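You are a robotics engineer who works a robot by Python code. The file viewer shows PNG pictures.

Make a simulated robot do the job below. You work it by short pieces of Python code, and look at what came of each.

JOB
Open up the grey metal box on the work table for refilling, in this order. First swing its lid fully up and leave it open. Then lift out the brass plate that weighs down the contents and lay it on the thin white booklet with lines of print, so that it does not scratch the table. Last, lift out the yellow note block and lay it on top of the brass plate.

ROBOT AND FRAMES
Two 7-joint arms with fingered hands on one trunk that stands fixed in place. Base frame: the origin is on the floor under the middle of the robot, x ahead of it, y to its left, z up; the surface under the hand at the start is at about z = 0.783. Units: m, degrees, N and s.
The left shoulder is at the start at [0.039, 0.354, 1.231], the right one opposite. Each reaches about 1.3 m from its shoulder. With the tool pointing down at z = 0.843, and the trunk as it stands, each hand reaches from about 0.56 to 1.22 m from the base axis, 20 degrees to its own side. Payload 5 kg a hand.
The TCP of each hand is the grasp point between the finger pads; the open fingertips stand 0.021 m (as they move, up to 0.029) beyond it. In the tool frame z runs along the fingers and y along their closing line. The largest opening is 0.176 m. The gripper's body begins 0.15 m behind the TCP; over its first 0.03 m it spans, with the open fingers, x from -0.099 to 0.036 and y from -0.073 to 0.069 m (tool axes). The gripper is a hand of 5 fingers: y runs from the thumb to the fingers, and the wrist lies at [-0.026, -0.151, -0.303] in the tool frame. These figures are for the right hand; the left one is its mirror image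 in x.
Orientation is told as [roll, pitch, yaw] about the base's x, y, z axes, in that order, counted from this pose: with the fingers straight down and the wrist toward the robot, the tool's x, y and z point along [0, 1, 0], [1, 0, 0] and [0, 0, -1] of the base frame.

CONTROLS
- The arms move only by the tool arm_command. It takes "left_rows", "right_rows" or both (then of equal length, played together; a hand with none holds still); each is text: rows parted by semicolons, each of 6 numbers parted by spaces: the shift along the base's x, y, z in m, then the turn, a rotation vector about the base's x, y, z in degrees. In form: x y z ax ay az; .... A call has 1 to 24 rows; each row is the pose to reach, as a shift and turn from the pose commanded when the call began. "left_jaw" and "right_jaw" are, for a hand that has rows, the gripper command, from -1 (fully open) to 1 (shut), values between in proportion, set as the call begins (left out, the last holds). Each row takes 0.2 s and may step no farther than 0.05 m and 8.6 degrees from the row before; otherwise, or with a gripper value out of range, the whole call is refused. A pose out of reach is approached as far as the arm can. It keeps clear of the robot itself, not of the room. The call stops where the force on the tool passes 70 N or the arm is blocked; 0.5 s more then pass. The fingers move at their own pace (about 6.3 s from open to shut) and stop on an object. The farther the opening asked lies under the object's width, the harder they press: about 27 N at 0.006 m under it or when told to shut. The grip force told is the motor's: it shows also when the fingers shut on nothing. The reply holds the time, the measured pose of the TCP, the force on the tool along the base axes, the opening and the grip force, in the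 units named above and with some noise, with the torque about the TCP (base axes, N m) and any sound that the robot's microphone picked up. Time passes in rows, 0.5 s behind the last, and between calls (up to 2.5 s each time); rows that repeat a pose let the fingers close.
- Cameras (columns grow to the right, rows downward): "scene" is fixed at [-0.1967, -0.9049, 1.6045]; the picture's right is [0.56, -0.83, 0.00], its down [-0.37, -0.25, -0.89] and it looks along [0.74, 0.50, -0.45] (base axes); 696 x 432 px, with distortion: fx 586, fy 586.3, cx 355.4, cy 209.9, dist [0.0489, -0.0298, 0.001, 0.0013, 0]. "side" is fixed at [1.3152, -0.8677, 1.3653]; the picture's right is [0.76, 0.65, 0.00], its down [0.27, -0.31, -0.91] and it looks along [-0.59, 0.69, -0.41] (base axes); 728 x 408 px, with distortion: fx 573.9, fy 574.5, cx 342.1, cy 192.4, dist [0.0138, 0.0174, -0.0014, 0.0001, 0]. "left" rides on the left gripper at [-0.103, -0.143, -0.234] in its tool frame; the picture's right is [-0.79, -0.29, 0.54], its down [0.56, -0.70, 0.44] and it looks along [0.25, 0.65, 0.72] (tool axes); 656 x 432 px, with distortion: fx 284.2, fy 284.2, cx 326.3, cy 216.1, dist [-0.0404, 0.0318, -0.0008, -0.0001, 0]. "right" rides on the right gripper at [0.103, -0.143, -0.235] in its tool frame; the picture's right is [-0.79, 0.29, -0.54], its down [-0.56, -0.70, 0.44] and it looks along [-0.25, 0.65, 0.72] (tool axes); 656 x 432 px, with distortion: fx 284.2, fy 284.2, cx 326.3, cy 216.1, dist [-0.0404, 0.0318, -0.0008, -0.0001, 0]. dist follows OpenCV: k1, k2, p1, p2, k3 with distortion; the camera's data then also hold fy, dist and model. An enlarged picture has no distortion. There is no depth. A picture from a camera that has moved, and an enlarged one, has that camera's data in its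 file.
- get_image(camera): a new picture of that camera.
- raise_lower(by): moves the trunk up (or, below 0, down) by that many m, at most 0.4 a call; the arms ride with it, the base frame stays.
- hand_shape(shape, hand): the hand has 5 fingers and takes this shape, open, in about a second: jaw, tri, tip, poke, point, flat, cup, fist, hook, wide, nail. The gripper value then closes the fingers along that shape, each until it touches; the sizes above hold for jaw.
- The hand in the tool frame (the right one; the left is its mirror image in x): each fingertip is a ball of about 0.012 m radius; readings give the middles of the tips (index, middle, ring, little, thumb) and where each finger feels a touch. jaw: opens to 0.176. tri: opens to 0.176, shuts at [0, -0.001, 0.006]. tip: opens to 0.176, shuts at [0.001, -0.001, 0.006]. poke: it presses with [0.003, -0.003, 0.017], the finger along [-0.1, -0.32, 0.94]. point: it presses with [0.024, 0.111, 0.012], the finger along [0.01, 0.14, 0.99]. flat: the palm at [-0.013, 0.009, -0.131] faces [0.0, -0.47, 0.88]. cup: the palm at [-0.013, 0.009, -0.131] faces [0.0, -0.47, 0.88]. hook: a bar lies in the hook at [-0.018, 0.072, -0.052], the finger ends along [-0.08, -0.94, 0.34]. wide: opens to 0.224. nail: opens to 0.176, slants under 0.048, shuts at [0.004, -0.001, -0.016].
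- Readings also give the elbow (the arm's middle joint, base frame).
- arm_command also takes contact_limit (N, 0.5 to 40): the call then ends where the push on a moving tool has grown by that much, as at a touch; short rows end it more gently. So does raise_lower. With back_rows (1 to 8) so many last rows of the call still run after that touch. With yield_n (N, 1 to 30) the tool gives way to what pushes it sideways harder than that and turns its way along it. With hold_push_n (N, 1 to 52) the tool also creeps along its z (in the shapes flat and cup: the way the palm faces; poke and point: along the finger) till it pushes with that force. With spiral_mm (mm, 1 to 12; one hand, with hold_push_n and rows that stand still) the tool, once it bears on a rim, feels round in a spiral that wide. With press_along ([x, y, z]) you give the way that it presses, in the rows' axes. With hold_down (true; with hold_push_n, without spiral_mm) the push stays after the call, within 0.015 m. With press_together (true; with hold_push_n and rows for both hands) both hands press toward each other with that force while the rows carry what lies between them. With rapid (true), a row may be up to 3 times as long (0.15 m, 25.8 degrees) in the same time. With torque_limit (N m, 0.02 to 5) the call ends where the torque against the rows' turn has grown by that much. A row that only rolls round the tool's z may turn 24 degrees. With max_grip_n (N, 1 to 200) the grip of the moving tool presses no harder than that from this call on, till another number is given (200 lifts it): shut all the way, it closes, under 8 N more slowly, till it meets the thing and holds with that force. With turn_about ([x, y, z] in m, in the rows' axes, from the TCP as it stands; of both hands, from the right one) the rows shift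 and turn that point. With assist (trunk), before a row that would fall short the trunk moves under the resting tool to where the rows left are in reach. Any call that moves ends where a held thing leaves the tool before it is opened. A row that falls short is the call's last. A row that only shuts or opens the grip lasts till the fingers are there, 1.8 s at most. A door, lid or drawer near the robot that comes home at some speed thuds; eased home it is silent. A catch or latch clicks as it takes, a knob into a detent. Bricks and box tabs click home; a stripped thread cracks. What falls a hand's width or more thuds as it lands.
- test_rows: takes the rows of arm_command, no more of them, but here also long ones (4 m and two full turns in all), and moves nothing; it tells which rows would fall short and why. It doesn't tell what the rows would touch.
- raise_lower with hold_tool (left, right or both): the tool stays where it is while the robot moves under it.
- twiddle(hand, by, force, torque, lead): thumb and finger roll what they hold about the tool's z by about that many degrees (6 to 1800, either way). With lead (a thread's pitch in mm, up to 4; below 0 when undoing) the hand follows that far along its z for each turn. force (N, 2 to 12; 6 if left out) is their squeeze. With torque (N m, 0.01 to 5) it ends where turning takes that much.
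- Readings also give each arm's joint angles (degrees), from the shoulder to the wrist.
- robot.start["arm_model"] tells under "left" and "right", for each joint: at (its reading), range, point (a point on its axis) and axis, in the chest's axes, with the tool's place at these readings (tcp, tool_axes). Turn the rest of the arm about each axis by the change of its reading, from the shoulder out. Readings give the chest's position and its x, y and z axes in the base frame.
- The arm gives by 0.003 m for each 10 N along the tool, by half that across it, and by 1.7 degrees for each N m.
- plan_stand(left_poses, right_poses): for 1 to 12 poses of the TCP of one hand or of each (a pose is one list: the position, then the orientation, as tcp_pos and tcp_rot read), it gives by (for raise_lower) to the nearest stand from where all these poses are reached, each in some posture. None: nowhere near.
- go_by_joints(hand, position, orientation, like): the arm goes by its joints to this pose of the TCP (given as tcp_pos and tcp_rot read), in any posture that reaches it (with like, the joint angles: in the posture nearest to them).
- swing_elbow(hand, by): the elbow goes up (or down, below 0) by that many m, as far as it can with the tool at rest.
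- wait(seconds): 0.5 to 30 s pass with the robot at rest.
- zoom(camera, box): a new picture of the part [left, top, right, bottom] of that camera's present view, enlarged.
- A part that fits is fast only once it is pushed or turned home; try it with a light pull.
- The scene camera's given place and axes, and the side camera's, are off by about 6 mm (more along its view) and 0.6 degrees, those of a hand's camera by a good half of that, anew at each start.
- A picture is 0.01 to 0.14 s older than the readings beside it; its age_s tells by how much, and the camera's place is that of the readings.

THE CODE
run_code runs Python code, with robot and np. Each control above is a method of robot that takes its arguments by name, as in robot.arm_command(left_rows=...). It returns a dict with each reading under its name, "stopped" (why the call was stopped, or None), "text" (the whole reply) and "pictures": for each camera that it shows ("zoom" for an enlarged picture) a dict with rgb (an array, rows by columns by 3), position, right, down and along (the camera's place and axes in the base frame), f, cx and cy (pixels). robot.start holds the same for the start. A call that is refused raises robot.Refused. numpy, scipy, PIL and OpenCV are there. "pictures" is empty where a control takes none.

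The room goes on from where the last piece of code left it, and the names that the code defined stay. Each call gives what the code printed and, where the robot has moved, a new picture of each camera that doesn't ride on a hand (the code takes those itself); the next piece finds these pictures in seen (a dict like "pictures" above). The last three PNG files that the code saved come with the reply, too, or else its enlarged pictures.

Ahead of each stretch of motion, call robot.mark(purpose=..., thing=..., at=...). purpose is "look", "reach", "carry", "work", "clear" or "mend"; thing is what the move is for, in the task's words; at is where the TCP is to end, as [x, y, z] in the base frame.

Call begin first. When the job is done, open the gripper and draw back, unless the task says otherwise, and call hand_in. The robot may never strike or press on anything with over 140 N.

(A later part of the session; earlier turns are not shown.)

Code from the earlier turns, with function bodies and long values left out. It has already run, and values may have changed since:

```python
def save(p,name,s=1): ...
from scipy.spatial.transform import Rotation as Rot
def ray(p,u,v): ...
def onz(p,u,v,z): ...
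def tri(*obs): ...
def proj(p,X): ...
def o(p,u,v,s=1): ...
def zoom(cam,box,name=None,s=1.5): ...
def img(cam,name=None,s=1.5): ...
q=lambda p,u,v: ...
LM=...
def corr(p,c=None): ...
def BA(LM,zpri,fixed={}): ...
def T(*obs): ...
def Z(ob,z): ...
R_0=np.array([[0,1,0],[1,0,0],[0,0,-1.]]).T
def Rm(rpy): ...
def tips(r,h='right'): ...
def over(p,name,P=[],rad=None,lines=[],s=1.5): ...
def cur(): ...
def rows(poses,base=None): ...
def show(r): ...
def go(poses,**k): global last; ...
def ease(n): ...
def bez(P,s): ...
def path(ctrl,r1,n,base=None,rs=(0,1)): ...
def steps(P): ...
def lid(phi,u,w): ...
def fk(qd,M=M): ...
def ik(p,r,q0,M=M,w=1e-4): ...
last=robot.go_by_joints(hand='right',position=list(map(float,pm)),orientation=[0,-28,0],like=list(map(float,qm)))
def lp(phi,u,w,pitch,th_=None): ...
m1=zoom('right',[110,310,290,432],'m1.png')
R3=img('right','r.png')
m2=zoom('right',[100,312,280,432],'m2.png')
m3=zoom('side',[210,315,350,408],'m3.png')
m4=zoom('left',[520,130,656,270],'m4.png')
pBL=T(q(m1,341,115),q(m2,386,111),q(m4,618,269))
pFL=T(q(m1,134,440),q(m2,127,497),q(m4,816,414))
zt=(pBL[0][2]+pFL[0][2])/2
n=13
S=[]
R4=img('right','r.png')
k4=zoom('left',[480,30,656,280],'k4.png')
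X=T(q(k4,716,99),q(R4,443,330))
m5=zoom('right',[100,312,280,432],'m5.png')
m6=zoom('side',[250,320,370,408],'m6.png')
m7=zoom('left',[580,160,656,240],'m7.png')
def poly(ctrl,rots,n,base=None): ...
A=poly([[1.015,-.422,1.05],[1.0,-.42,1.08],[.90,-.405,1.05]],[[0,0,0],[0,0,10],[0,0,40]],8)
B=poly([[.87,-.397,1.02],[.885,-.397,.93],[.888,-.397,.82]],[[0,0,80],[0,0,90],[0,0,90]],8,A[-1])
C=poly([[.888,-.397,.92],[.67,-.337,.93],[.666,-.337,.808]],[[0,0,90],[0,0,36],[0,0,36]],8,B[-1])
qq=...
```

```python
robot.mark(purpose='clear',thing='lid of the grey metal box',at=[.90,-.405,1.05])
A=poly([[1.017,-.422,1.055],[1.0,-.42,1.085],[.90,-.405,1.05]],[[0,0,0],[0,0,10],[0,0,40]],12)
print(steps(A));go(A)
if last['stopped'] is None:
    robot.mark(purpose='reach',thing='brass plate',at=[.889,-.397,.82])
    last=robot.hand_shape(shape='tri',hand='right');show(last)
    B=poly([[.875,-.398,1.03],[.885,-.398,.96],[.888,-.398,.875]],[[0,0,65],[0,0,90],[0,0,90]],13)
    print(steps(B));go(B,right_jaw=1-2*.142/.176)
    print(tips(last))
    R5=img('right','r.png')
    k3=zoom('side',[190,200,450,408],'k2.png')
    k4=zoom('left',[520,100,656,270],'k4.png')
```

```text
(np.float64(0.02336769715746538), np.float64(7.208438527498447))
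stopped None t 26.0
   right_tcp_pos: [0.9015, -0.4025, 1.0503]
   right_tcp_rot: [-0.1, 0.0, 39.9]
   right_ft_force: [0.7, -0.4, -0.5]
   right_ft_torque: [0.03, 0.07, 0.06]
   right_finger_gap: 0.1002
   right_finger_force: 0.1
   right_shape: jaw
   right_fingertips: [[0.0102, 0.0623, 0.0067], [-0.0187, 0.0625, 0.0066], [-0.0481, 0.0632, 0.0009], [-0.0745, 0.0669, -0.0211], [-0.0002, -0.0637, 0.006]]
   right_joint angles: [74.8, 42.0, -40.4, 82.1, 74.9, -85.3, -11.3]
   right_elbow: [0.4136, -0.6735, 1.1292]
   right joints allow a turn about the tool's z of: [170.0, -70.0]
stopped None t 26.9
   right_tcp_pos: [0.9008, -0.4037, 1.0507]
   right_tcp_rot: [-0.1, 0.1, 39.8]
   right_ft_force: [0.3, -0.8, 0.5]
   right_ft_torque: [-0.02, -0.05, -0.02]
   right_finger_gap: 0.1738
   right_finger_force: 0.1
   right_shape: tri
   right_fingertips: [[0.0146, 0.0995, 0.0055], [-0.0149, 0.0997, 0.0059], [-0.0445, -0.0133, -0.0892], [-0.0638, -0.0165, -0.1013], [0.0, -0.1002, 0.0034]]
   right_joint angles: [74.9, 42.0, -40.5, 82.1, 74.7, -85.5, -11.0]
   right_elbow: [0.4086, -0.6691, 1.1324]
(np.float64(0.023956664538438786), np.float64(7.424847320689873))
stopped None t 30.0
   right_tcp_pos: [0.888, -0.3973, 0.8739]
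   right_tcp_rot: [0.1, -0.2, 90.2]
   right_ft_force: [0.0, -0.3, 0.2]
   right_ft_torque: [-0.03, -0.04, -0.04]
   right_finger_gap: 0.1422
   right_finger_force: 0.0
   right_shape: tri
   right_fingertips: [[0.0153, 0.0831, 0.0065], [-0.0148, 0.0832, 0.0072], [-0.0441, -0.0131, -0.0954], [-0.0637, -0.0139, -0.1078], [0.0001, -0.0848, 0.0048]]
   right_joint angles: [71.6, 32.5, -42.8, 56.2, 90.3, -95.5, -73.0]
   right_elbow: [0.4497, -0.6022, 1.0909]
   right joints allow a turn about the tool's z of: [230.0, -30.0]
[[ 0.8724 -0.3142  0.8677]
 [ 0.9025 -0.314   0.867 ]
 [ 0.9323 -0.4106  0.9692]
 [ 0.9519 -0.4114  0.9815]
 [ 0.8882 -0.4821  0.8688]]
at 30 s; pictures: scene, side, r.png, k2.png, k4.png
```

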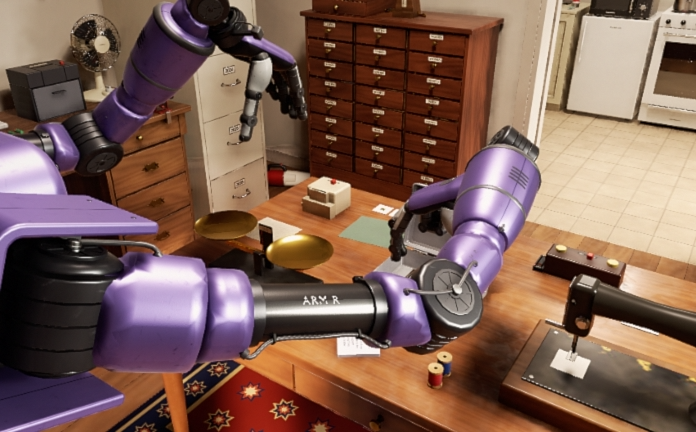

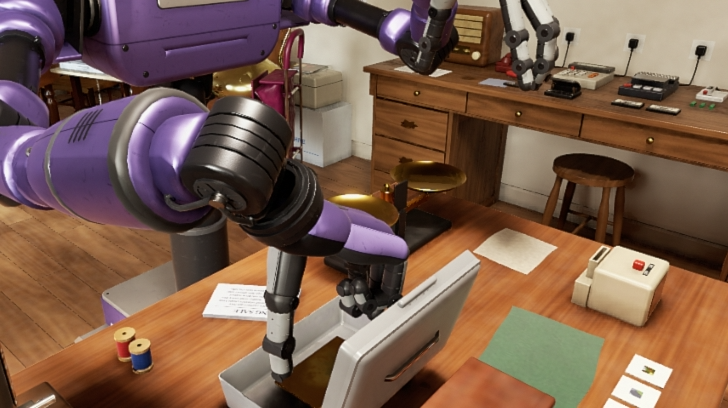

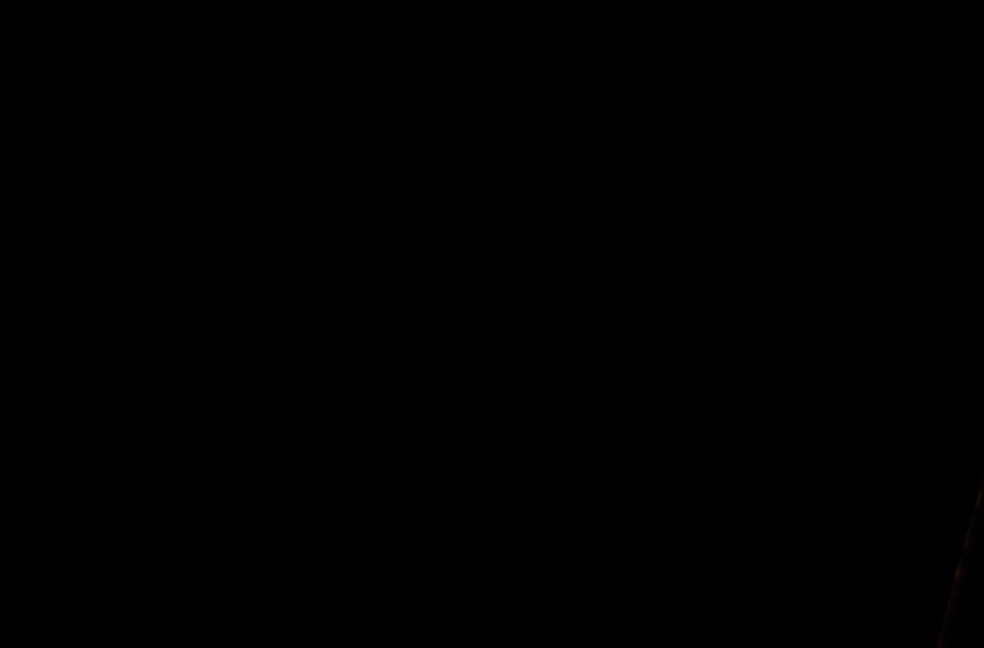

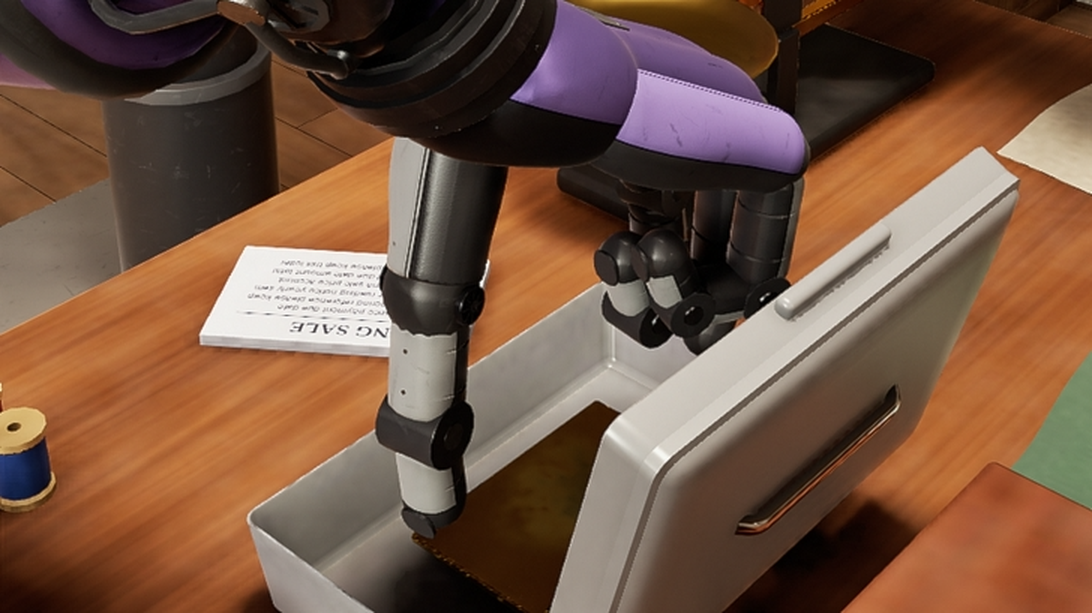

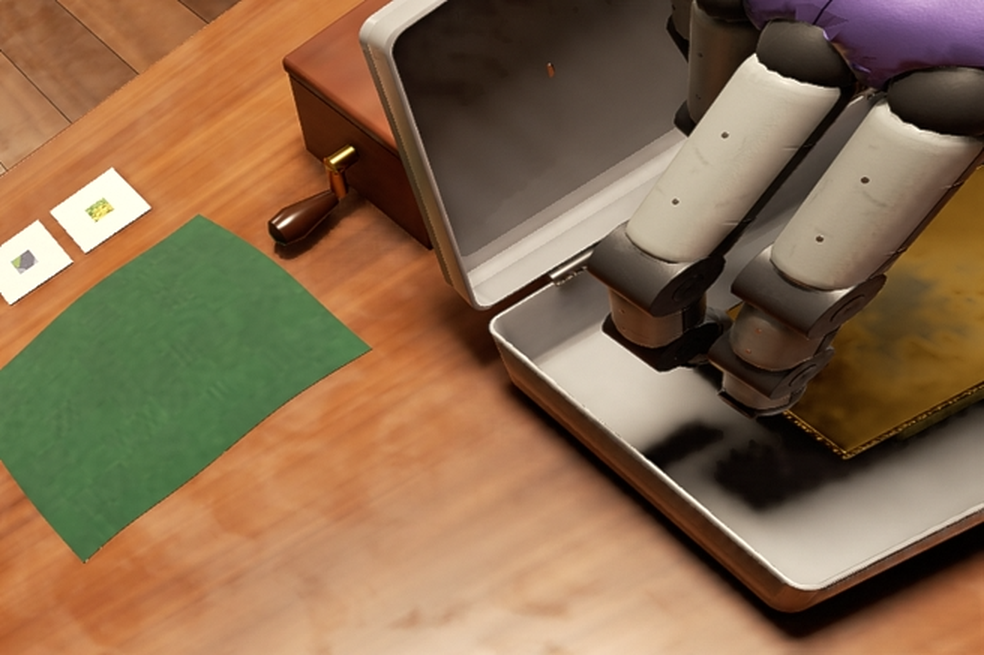

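```python
pFL=T(q(m1,134,440),q(m2,127,497),q(m4,816,414),q(m5,96,557),q(m6,736,109),q(m7,692,478));print('FL',pFL)
pBL=T(q(m1,341,115),q(m2,386,111),q(m4,618,269),q(m5,377,133),q(m7,343,225));print('BL',pBL)
zt=(pBL[0][2]+pFL[0][2])/2
print('BR',Z(q(m1,836,350),zt),Z(q(m2,866,344),zt),Z(q(m5,888,375),zt),'FR',Z(q(m6,296,428),zt),'FL side',Z(q(m6,736,109),zt))
k5=zoom('scene',[365,195,475,295],'k5.png')
over(k5,'k5.png',tips(last),.012);over(k3,'k2.png',tips(last),.0135);over(k4,'k4.png',tips(last),.012)
```

```text
FL (array([ 0.8532, -0.333 ,  0.8113]), array([0.0018, 0.0009, 0.0019, 0.0023, 0.0006, 0.0021]))
BL (array([ 0.931 , -0.3328,  0.8112]), array([0.0021, 0.0003, 0.0014, 0.0014, 0.0017]))
BR [ 0.9347 -0.4624  0.8112] [ 0.9318 -0.4606  0.8112] [ 0.9326 -0.4592  0.8112] FR [ 0.8524 -0.4616  0.8112] FL side [ 0.8524 -0.3329  0.8112]
at 30 s; pictures: k5.png, k2.png, k4.png
```

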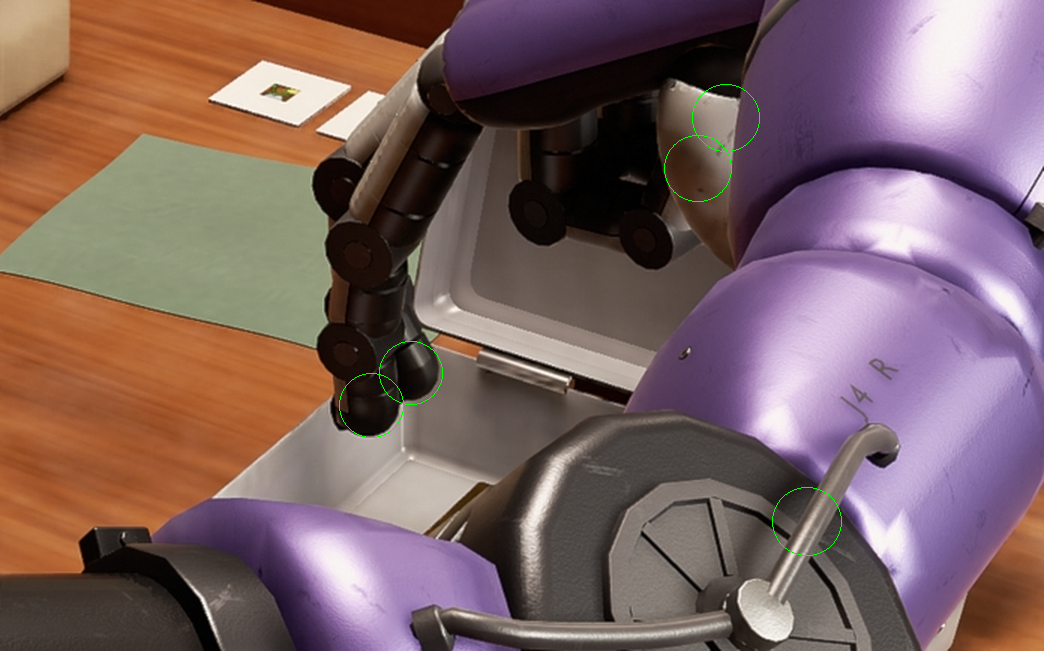

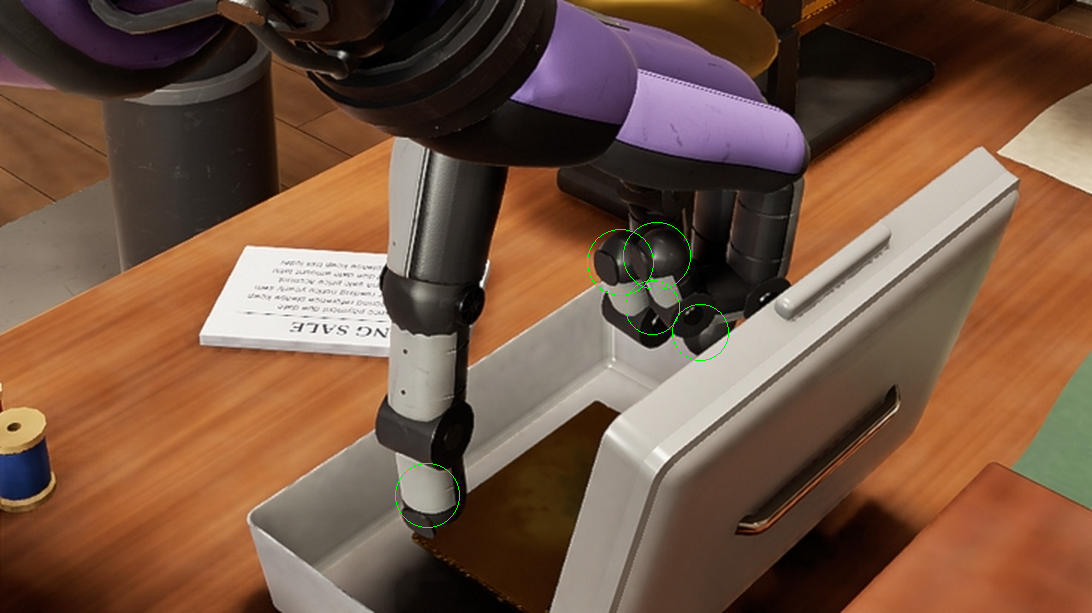

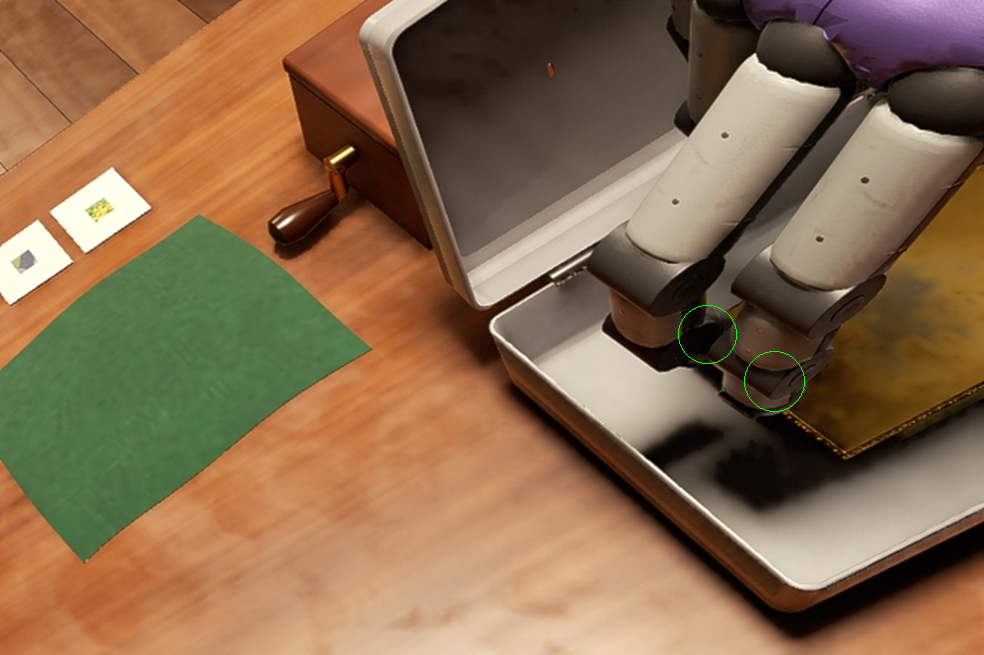

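```python
Rg=Rm([0,0,90]);pg=np.array([.892,-.3972,.819])
robot.mark(purpose='reach',thing='brass plate',at=list(map(float,pg)))
go(path([pg+[0,0,.035],pg+[0,0,.02],pg],Rg,7),right_jaw=1-2*.138/.176,contact_limit=5)
print(tips(last))
if last['stopped'] is None:
    last=robot.arm_command(right_rows='0 0 0 0 0 0; 0 0 0 0 0 0',right_jaw=1,max_grip_n=15);show(last)
    print(tips(last))
k3=zoom('side',[220,300,380,408],'k2.png')
k4=zoom('left',[560,140,656,250],'k4.png')
```

```text
stopped None t 32.7
   right_tcp_pos: [0.8919, -0.3984, 0.8185]
   right_tcp_rot: [0.4, -0.2, 90.2]
   right_ft_force: [-0.9, 0.3, 0.5]
   right_ft_torque: [0.03, 0.01, 0.02]
   right_finger_gap: 0.1357
   right_finger_force: 0.1
   right_shape: tri
   right_fingertips: [[0.0146, 0.0807, 0.0059], [-0.0146, 0.0817, 0.0076], [-0.0441, -0.0131, -0.0954], [-0.0637, -0.0139, -0.1078], [-0.0002, -0.0833, 0.0044]]
   right_joint angles: [68.9, 31.4, -42.7, 53.3, 89.0, -93.2, -76.6]
   right_elbow: [0.446, -0.5923, 1.0657]
   right joints allow a turn about the tool's z of: [230.0, -20.0]
[[ 0.877  -0.3177  0.813 ]
 [ 0.9062 -0.3166  0.8111]
 [ 0.9367 -0.4117  0.9135]
 [ 0.9564 -0.4124  0.9258]
 [ 0.8924 -0.4817  0.8138]]
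stopped None t 34.2
   right_tcp_pos: [0.8915, -0.3982, 0.8185]
   right_tcp_rot: [0.2, 0.0, 90.3]
   right_ft_force: [-0.6, -0.2, 0.3]
   right_mean force: [0.13, -0.75, 0.04]
   right_ft_torque: [-0.09, -0.01, 0.03]
   right_finger_gap: 0.1235
   right_finger_force: 14.7
   right_shape: tri
   right_fingertips: [[0.0152, 0.0747, 0.0071], [-0.0147, 0.075, 0.0066], [-0.0427, -0.0114, -0.1072], [-0.0627, -0.0107, -0.1187], [0.0, -0.0759, 0.0056]]
   right_touch: [[0.0155, 0.0664, 0.0076], [-0.015, 0.0655, 0.0078], -, -, [0.0004, -0.0643, 0.0073]]
   right_joint angles: [68.9, 31.4, -42.8, 53.6, 88.9, -93.1, -76.4]
   right_elbow: [0.446, -0.5923, 1.0657]
   right joints allow a turn about the tool's z of: [230.0, -20.0]
[[ 0.8759 -0.3236  0.8115]
 [ 0.9058 -0.3231  0.8118]
 [ 0.9346 -0.4094  0.9256]
 [ 0.9547 -0.4086  0.937 ]
 [ 0.8919 -0.4741  0.8129]]
at 34 s; pictures: scene, side, k2.png, k4.png
```

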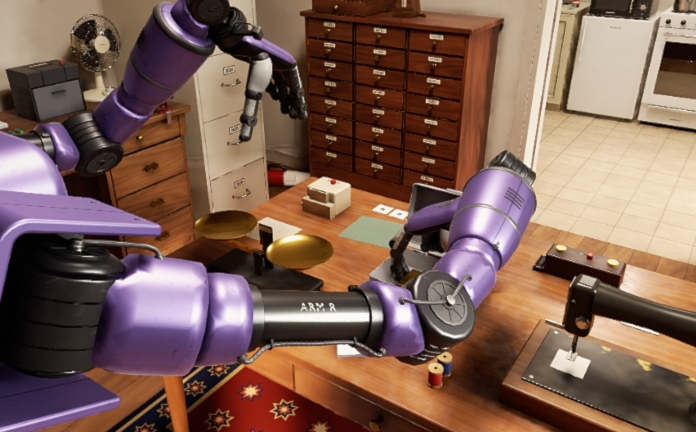

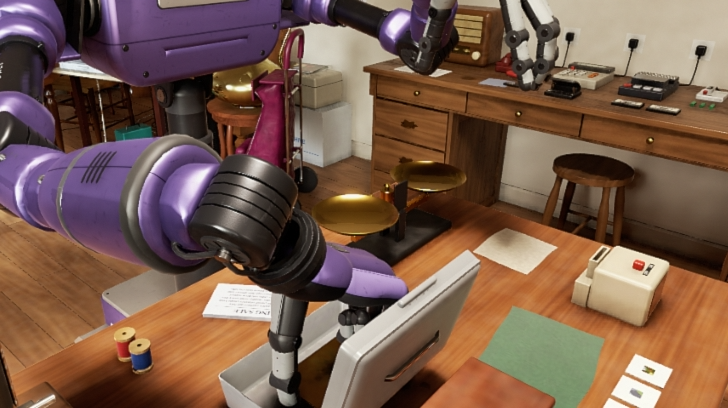

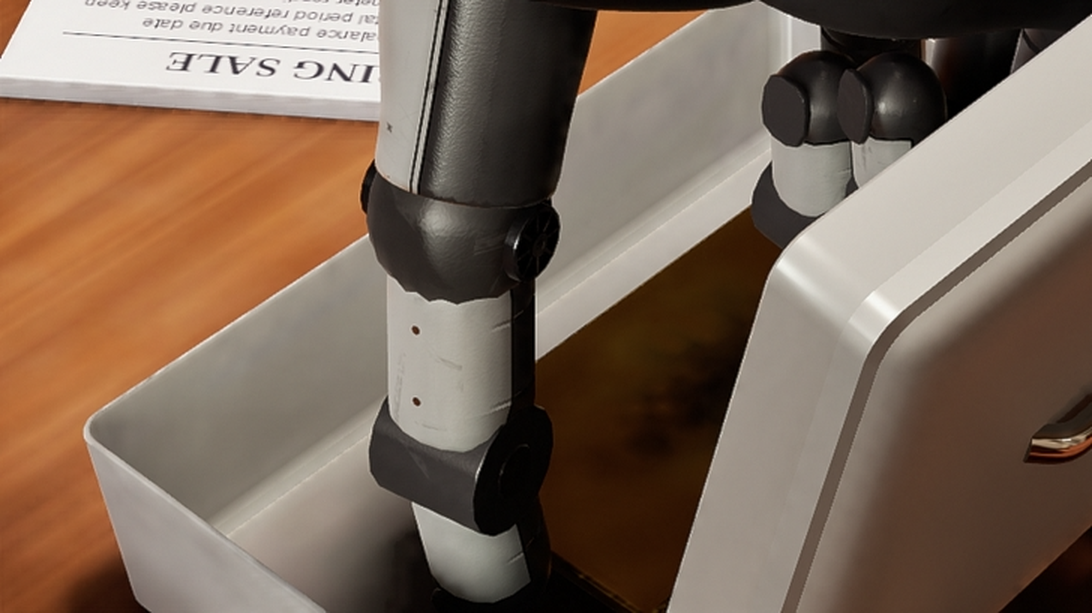

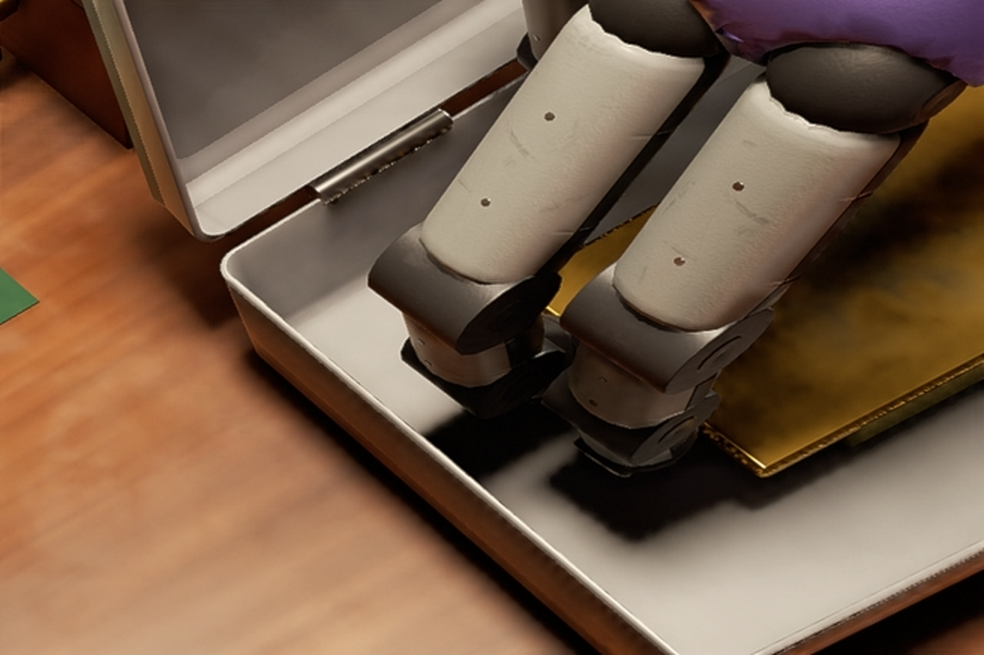

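```python
bk=np.array([T(*LM[k])[0] for k in ('b1','b2','b3','b4')]);bc=bk.mean(0)
d=bk[0]-bk[3]+bk[1]-bk[2];byaw=np.degrees(np.arctan2(d[1],d[0]));print(bc,byaw)
Rb=Rm([0,0,byaw+.2]);pb=bc-Rb@np.array([-.0003,.001,0])
robot.mark(purpose='carry',thing='brass plate',at=[float(pb[0]),float(pb[1]),.809])
p0=cur()[0]
C=poly([p0+[0,0,.03],p0+[0,0,.08],p0+[-.01,0,.12],[.70,-.345,.93],[pb[0],pb[1],.87],[pb[0],pb[1],.828]],[[0,0,90.2],[0,0,90.2],[0,0,88],[0,0,42],[0,0,byaw+.2],[0,0,byaw+.2]],24)
print(steps(C));print(np.array([c[0] for c in C])[::2])
go(C)
k3=zoom('side',[180,240,330,340],'k2.png')
R6=img('right','r.png')
k5=zoom('scene',[290,260,430,370],'k5.png')
```

```text
[ 0.6662 -0.3371  0.7899] 35.57242361225146
(np.float64(0.026026477637682354), np.float64(5.964747343518503))
[[ 0.8915 -0.3982  0.8193]
 [ 0.8915 -0.3982  0.8265]
 [ 0.8909 -0.3981  0.8424]
 [ 0.8856 -0.3969  0.8666]
 [ 0.8695 -0.3927  0.8891]
 [ 0.8391 -0.3846  0.9046]
 [ 0.7959 -0.3728  0.9098]
 [ 0.7468 -0.3593  0.903 ]
 [ 0.7026 -0.3473  0.8846]
 [ 0.6746 -0.3398  0.8588]
 [ 0.6663 -0.3377  0.8389]
 [ 0.6652 -0.3374  0.8292]]
stopped None t 39.3
   right_tcp_pos: [0.6652, -0.3368, 0.8283]
   right_tcp_rot: [0.1, 0.1, 35.8]
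   right_ft_force: [0.9, -1.1, -3.7]
   right_ft_torque: [0.0, 0.0, 0.02]
   right_finger_gap: 0.1235
   right_finger_force: 15.1
   right_shape: tri
   right_fingertips: [[0.0152, 0.0747, 0.0071], [-0.0147, 0.075, 0.0066], [-0.0444, -0.0078, -0.1152], [-0.065, -0.0101, -0.1239], [0.0, -0.0759, 0.0056]]
   right_touch: [[0.0154, 0.0666, 0.0066], [-0.0143, 0.0657, 0.0067], -, -, [-0.0002, -0.064, 0.0075]]
   right_joint angles: [40.8, 58.2, -37.6, 123.7, 60.6, -69.9, 14.8]
   right_elbow: [0.228, -0.7697, 1.0213]
   right joints allow a turn about the tool's z of: [140.0, -200.0]
at 39 s; pictures: scene, side, k2.png, r.png, k5.png
```

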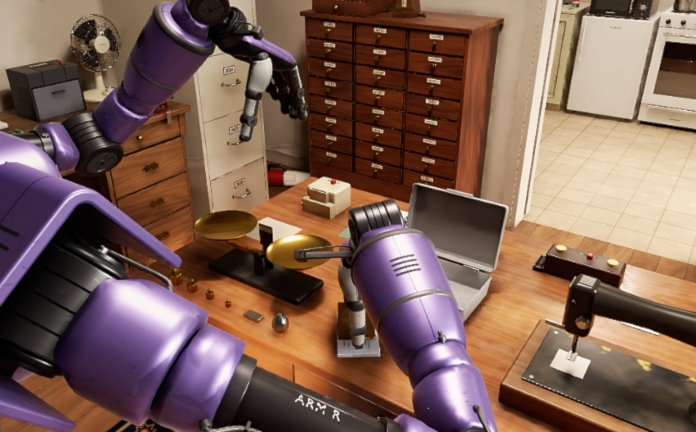

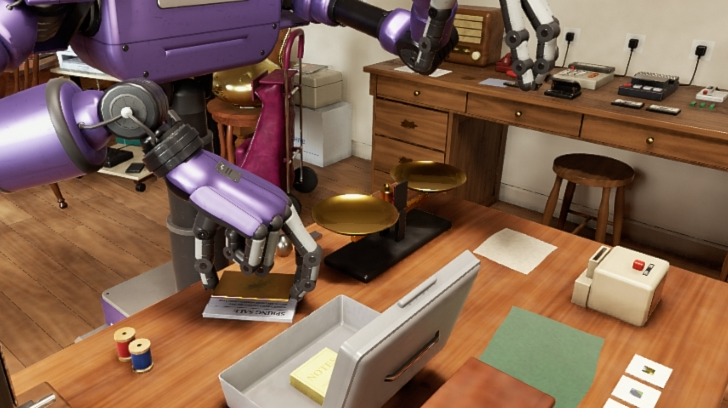

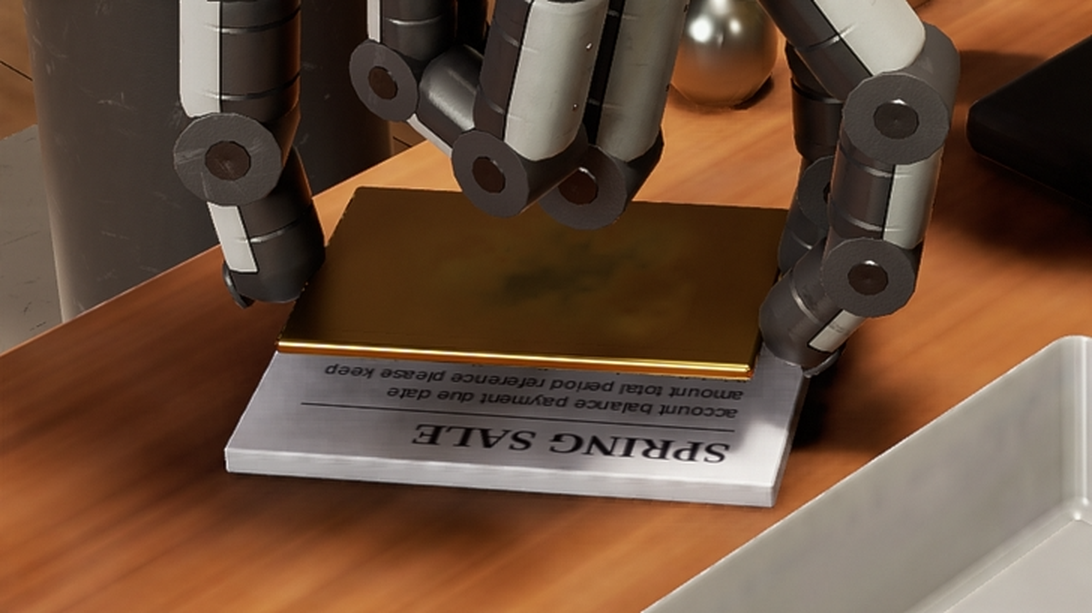

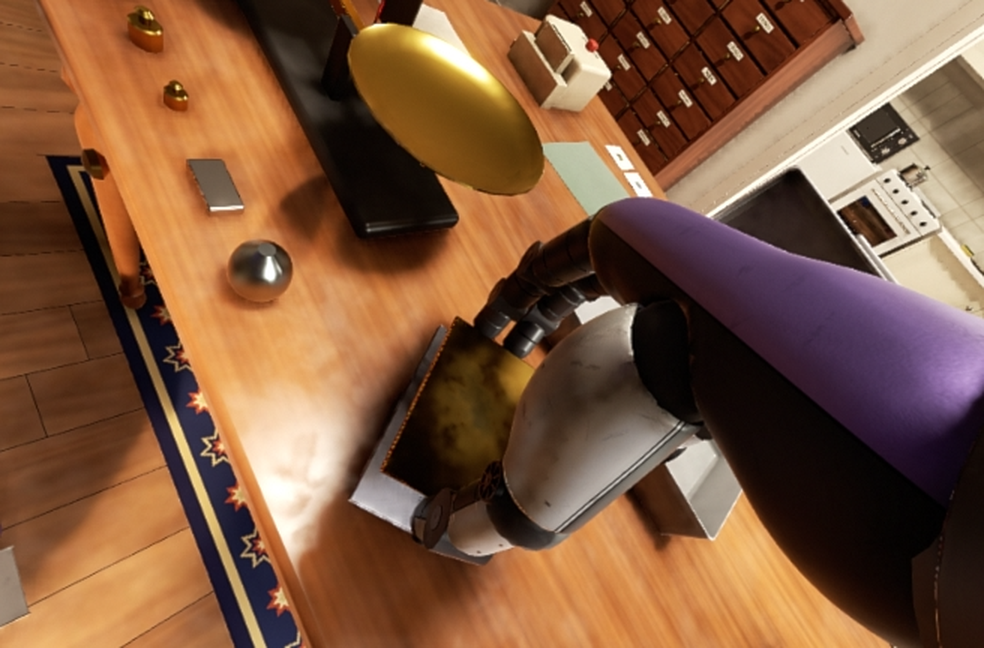

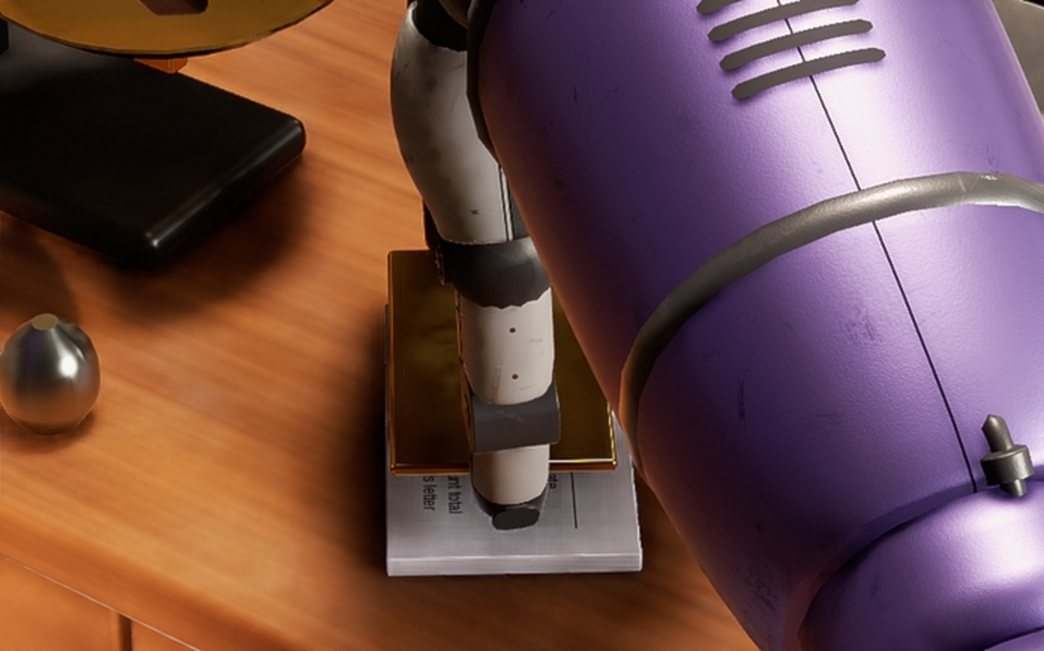

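```python
c3=T(q(k3,277,342),q(k5,617,461));c4=T(q(k3,357,186),q(k5,391,466),q(R6,384,470));c1=T(q(k5,388,251),q(R6,457,316))
print(c1,c3,c4,Z(q(k3,753,365),c3[0][2]))
print('plate centre',(c1[0]+c3[0])/2,'booklet',bc, 'yaw',np.degrees(np.arctan2(*(c1[0]-c4[0])[[1,0]])))
n1=zoom('side',[265,330,365,408],'n1.png')
n2=zoom('left',[590,160,656,230],'n2.png')
```

```text
(array([ 0.6914, -0.2649,  0.8228]), array([0.0006, 0.0006])) (array([ 0.638 , -0.4014,  0.8196]), array([0., 0.])) (array([ 0.5915, -0.3379,  0.8195]), array([0.0004, 0.0007, 0.0008])) [ 0.7403 -0.3244  0.8196]
plate centre [ 0.6647 -0.3332  0.8212] booklet [ 0.6662 -0.3371  0.7899] yaw 36.13248501500116
at 39 s; pictures: n1.png, n2.png
```

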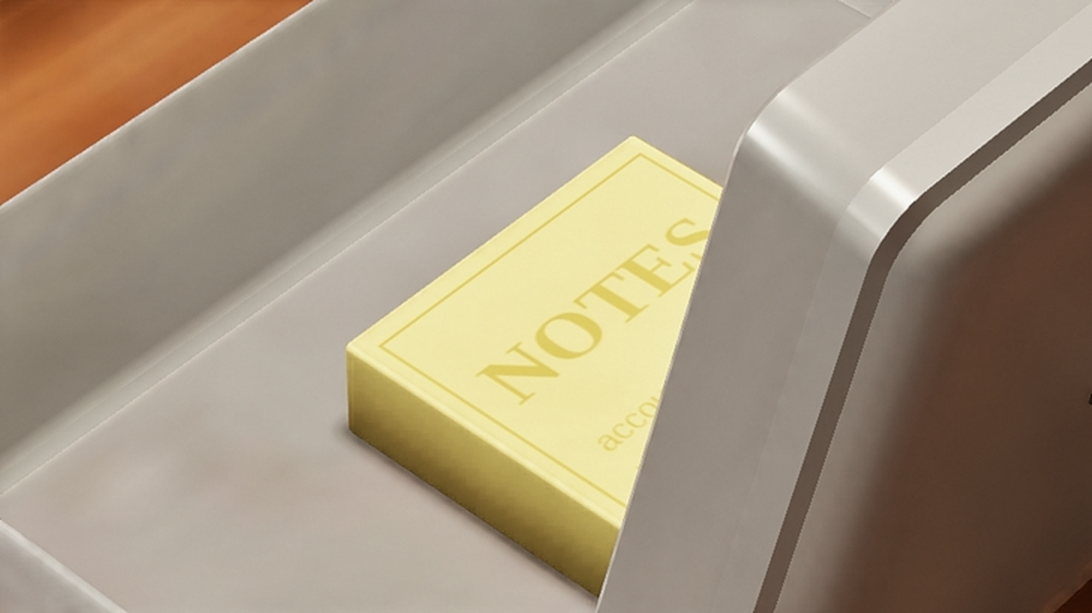

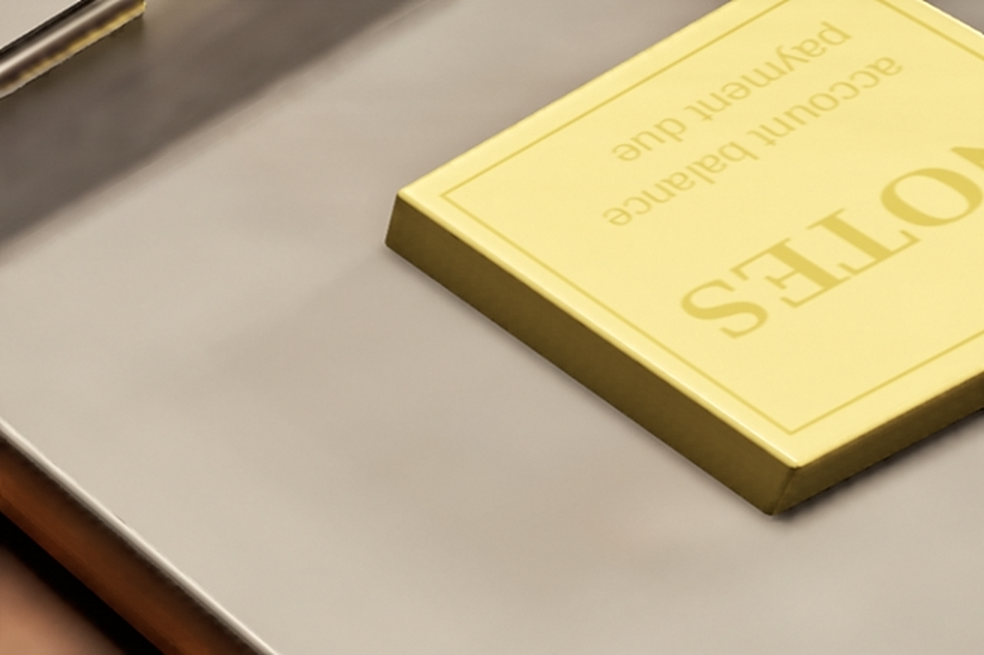

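```python
p0=cur()[0];pd=np.array([p0[0]+.0005,p0[1]-.0035,0]);Rb=Rm([0,0,35.5])
S=[(np.r_[p0[:2]+(pd-p0)[:2]*min(1,(i+1)/3),z],Rb) for i,z in enumerate([.824,.819,.815,.812,.810,.8085,.807,.8055,.804])]
go(S,contact_limit=2.5)
k3=zoom('side',[180,255,330,340],'k2.png')
k5=zoom('scene',[310,300,410,370],'k5.png')
```

```text
stopped stopped in row 8 (right hand): the force on the tool changed by as much as was asked; the commanded pose now lies on the row's line, as far along as the tool got t 41.5
   right_tcp_pos: [0.667, -0.3396, 0.8109]
   right_tcp_rot: [0.0, 0.0, 35.1]
   right_ft_force: [0.7, -0.7, -1.8]
   right_ft_torque: [0.0, -0.06, -0.01]
   right_finger_gap: 0.1234
   right_finger_force: 14.7
   right_shape: tri
   right_fingertips: [[0.0152, 0.0747, 0.0071], [-0.0152, 0.076, 0.0059], [-0.0444, -0.0078, -0.1152], [-0.065, -0.0101, -0.1239], [0.0, -0.0759, 0.0056]]
   right_touch: [[0.0149, 0.0664, 0.0068], [-0.015, 0.0674, 0.0083], -, -, [-0.0015, -0.065, 0.0079]]
   right_joint angles: [39.2, 58.3, -38.0, 123.0, 59.0, -68.2, 14.7]
   right_elbow: [0.2259, -0.7679, 1.017]
   right joints allow a turn about the tool's z of: [70.0, -200.0]
   stopped in row 8 (right hand): the force on the tool changed by as much as was asked; the commanded pose now lies on the row's line, as far along as the tool got
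at 41 s; pictures: scene, side, k2.png, k5.png
```

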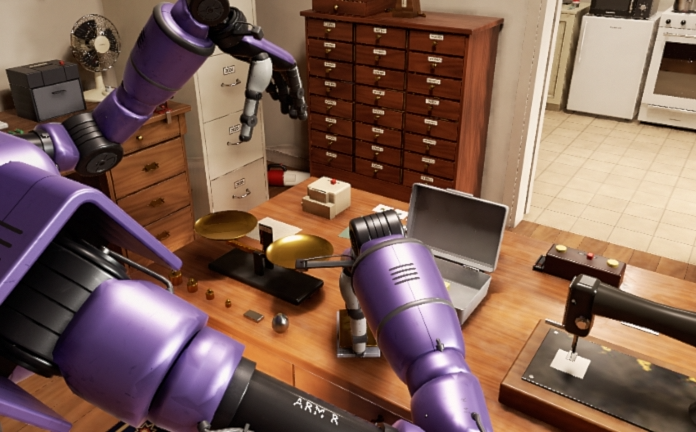

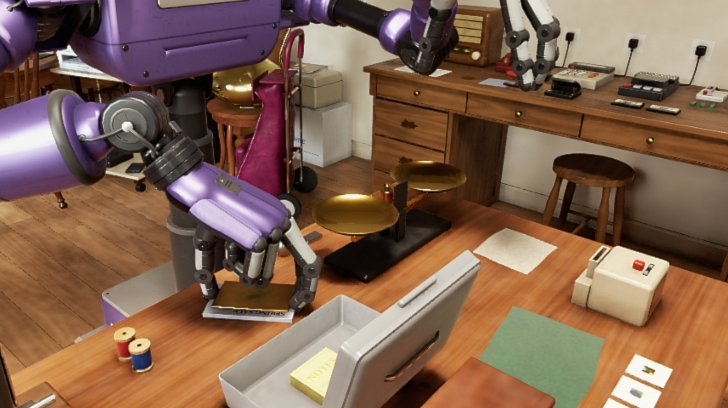

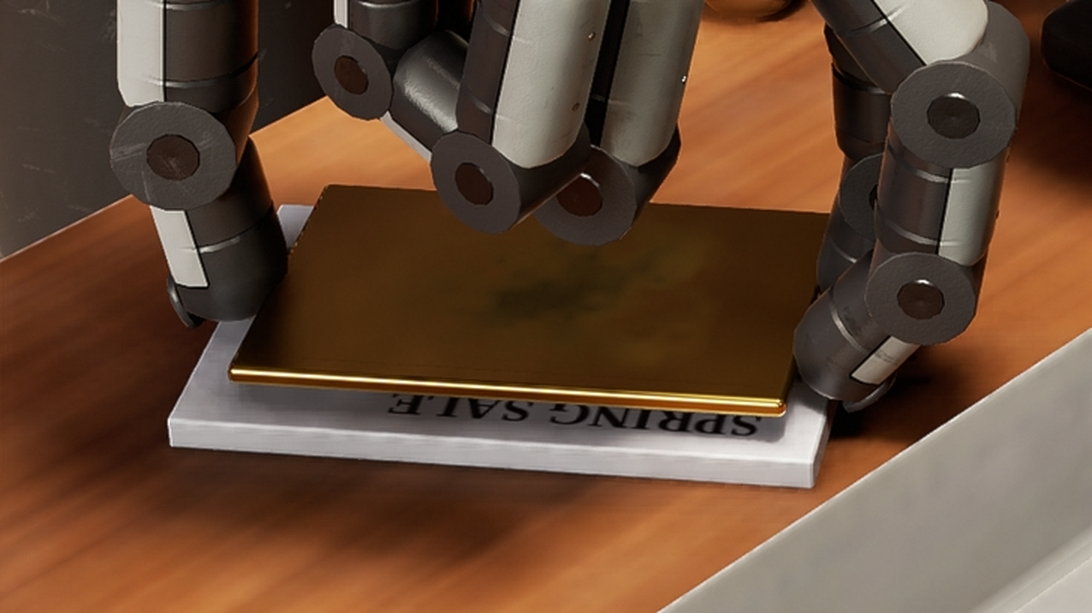

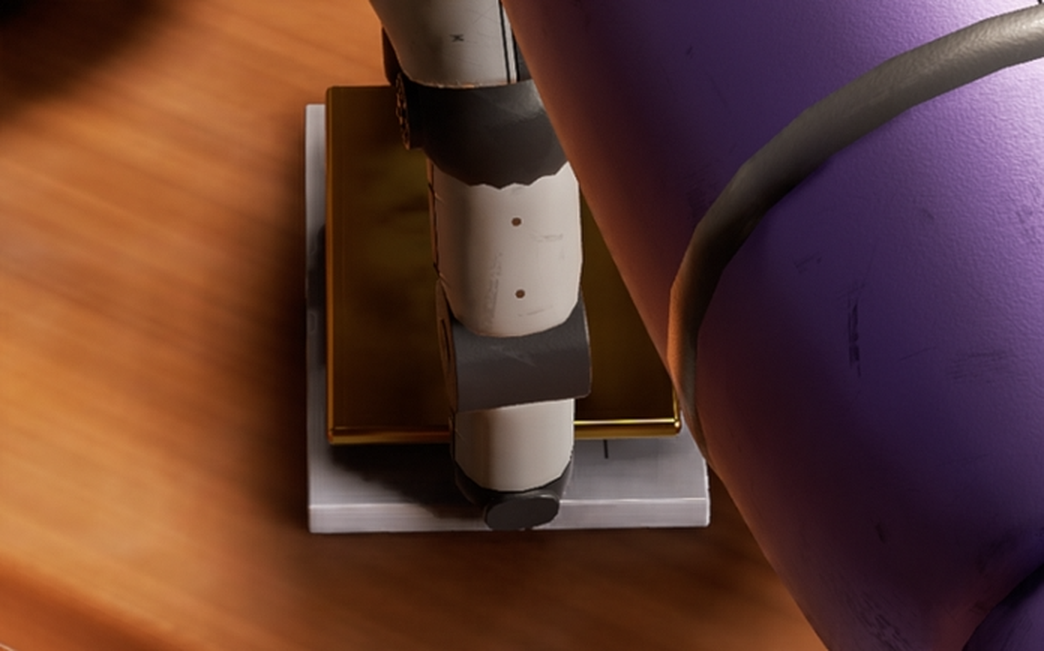

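```python
robot.mark(purpose='clear',thing='brass plate',at=[.667,-.34,.811])
last=robot.arm_command(right_rows='0 0 0 0 0 0',right_jaw=1-2*.14/.176);show(last)
k3=zoom('side',[180,255,330,340],'k2.png')
k5=zoom('scene',[310,300,410,370],'k5.png')
nFL=T(q(n1,633,135),q(n2,797,467));print('FL',nFL)
for z in (nFL[0][2],.807):
    print(z,'FL',Z(q(n1,633,135),z),Z(q(n2,797,467),z),'FR',Z(q(n1,346,347),z),'BL',Z(q(n2,397,191),z),'right edge',Z(q(n1,617,524),z))
for z in (.785,.787,.789): print('bottom FR',Z(q(n1,349,428),z))
```

```text
stopped None t 43.0
   right_tcp_pos: [0.667, -0.3397, 0.8107]
   right_tcp_rot: [0.1, 0.1, 35.1]
   right_ft_force: [-0.5, -0.7, -0.5]
   right_mean force: [0.33, -0.04, -0.22]
   right_ft_torque: [-0.03, 0.01, 0.03]
   right_finger_gap: 0.1394
   right_finger_force: 0.1
   right_shape: tri
   right_fingertips: [[0.0151, 0.082, 0.0074], [-0.0154, 0.0818, 0.0057], [-0.0434, -0.0118, -0.097], [-0.0639, -0.0146, -0.1104], [-0.0005, -0.0835, 0.0056]]
   right_joint angles: [39.2, 58.2, -38.1, 122.9, 59.2, -68.3, 14.6]
   right_elbow: [0.2222, -0.7681, 1.0177]
   right joints allow a turn about the tool's z of: [70.0, -200.0]
FL (array([ 0.8531, -0.359 ,  0.806 ]), array([0.0003, 0.0003]))
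0.8060077442046566 FL [ 0.8533 -0.3588  0.806 ] [ 0.8528 -0.3592  0.806 ] FR [ 0.8537 -0.434   0.806 ] BL [ 0.9284 -0.359   0.806 ] right edge [ 0.9179 -0.4336  0.806 ]
0.807 FL [ 0.8541 -0.3597  0.807 ] [ 0.8526 -0.3587  0.807 ] FR [ 0.8545 -0.4348  0.807 ] BL [ 0.928  -0.3585  0.807 ] right edge [ 0.9185 -0.4344  0.807 ]
bottom FR [ 0.8517 -0.4321  0.785 ]
bottom FR [ 0.8532 -0.4335  0.787 ]
bottom FR [ 0.8548 -0.435   0.789 ]
at 43 s; pictures: scene, side, k2.png, k5.png
```

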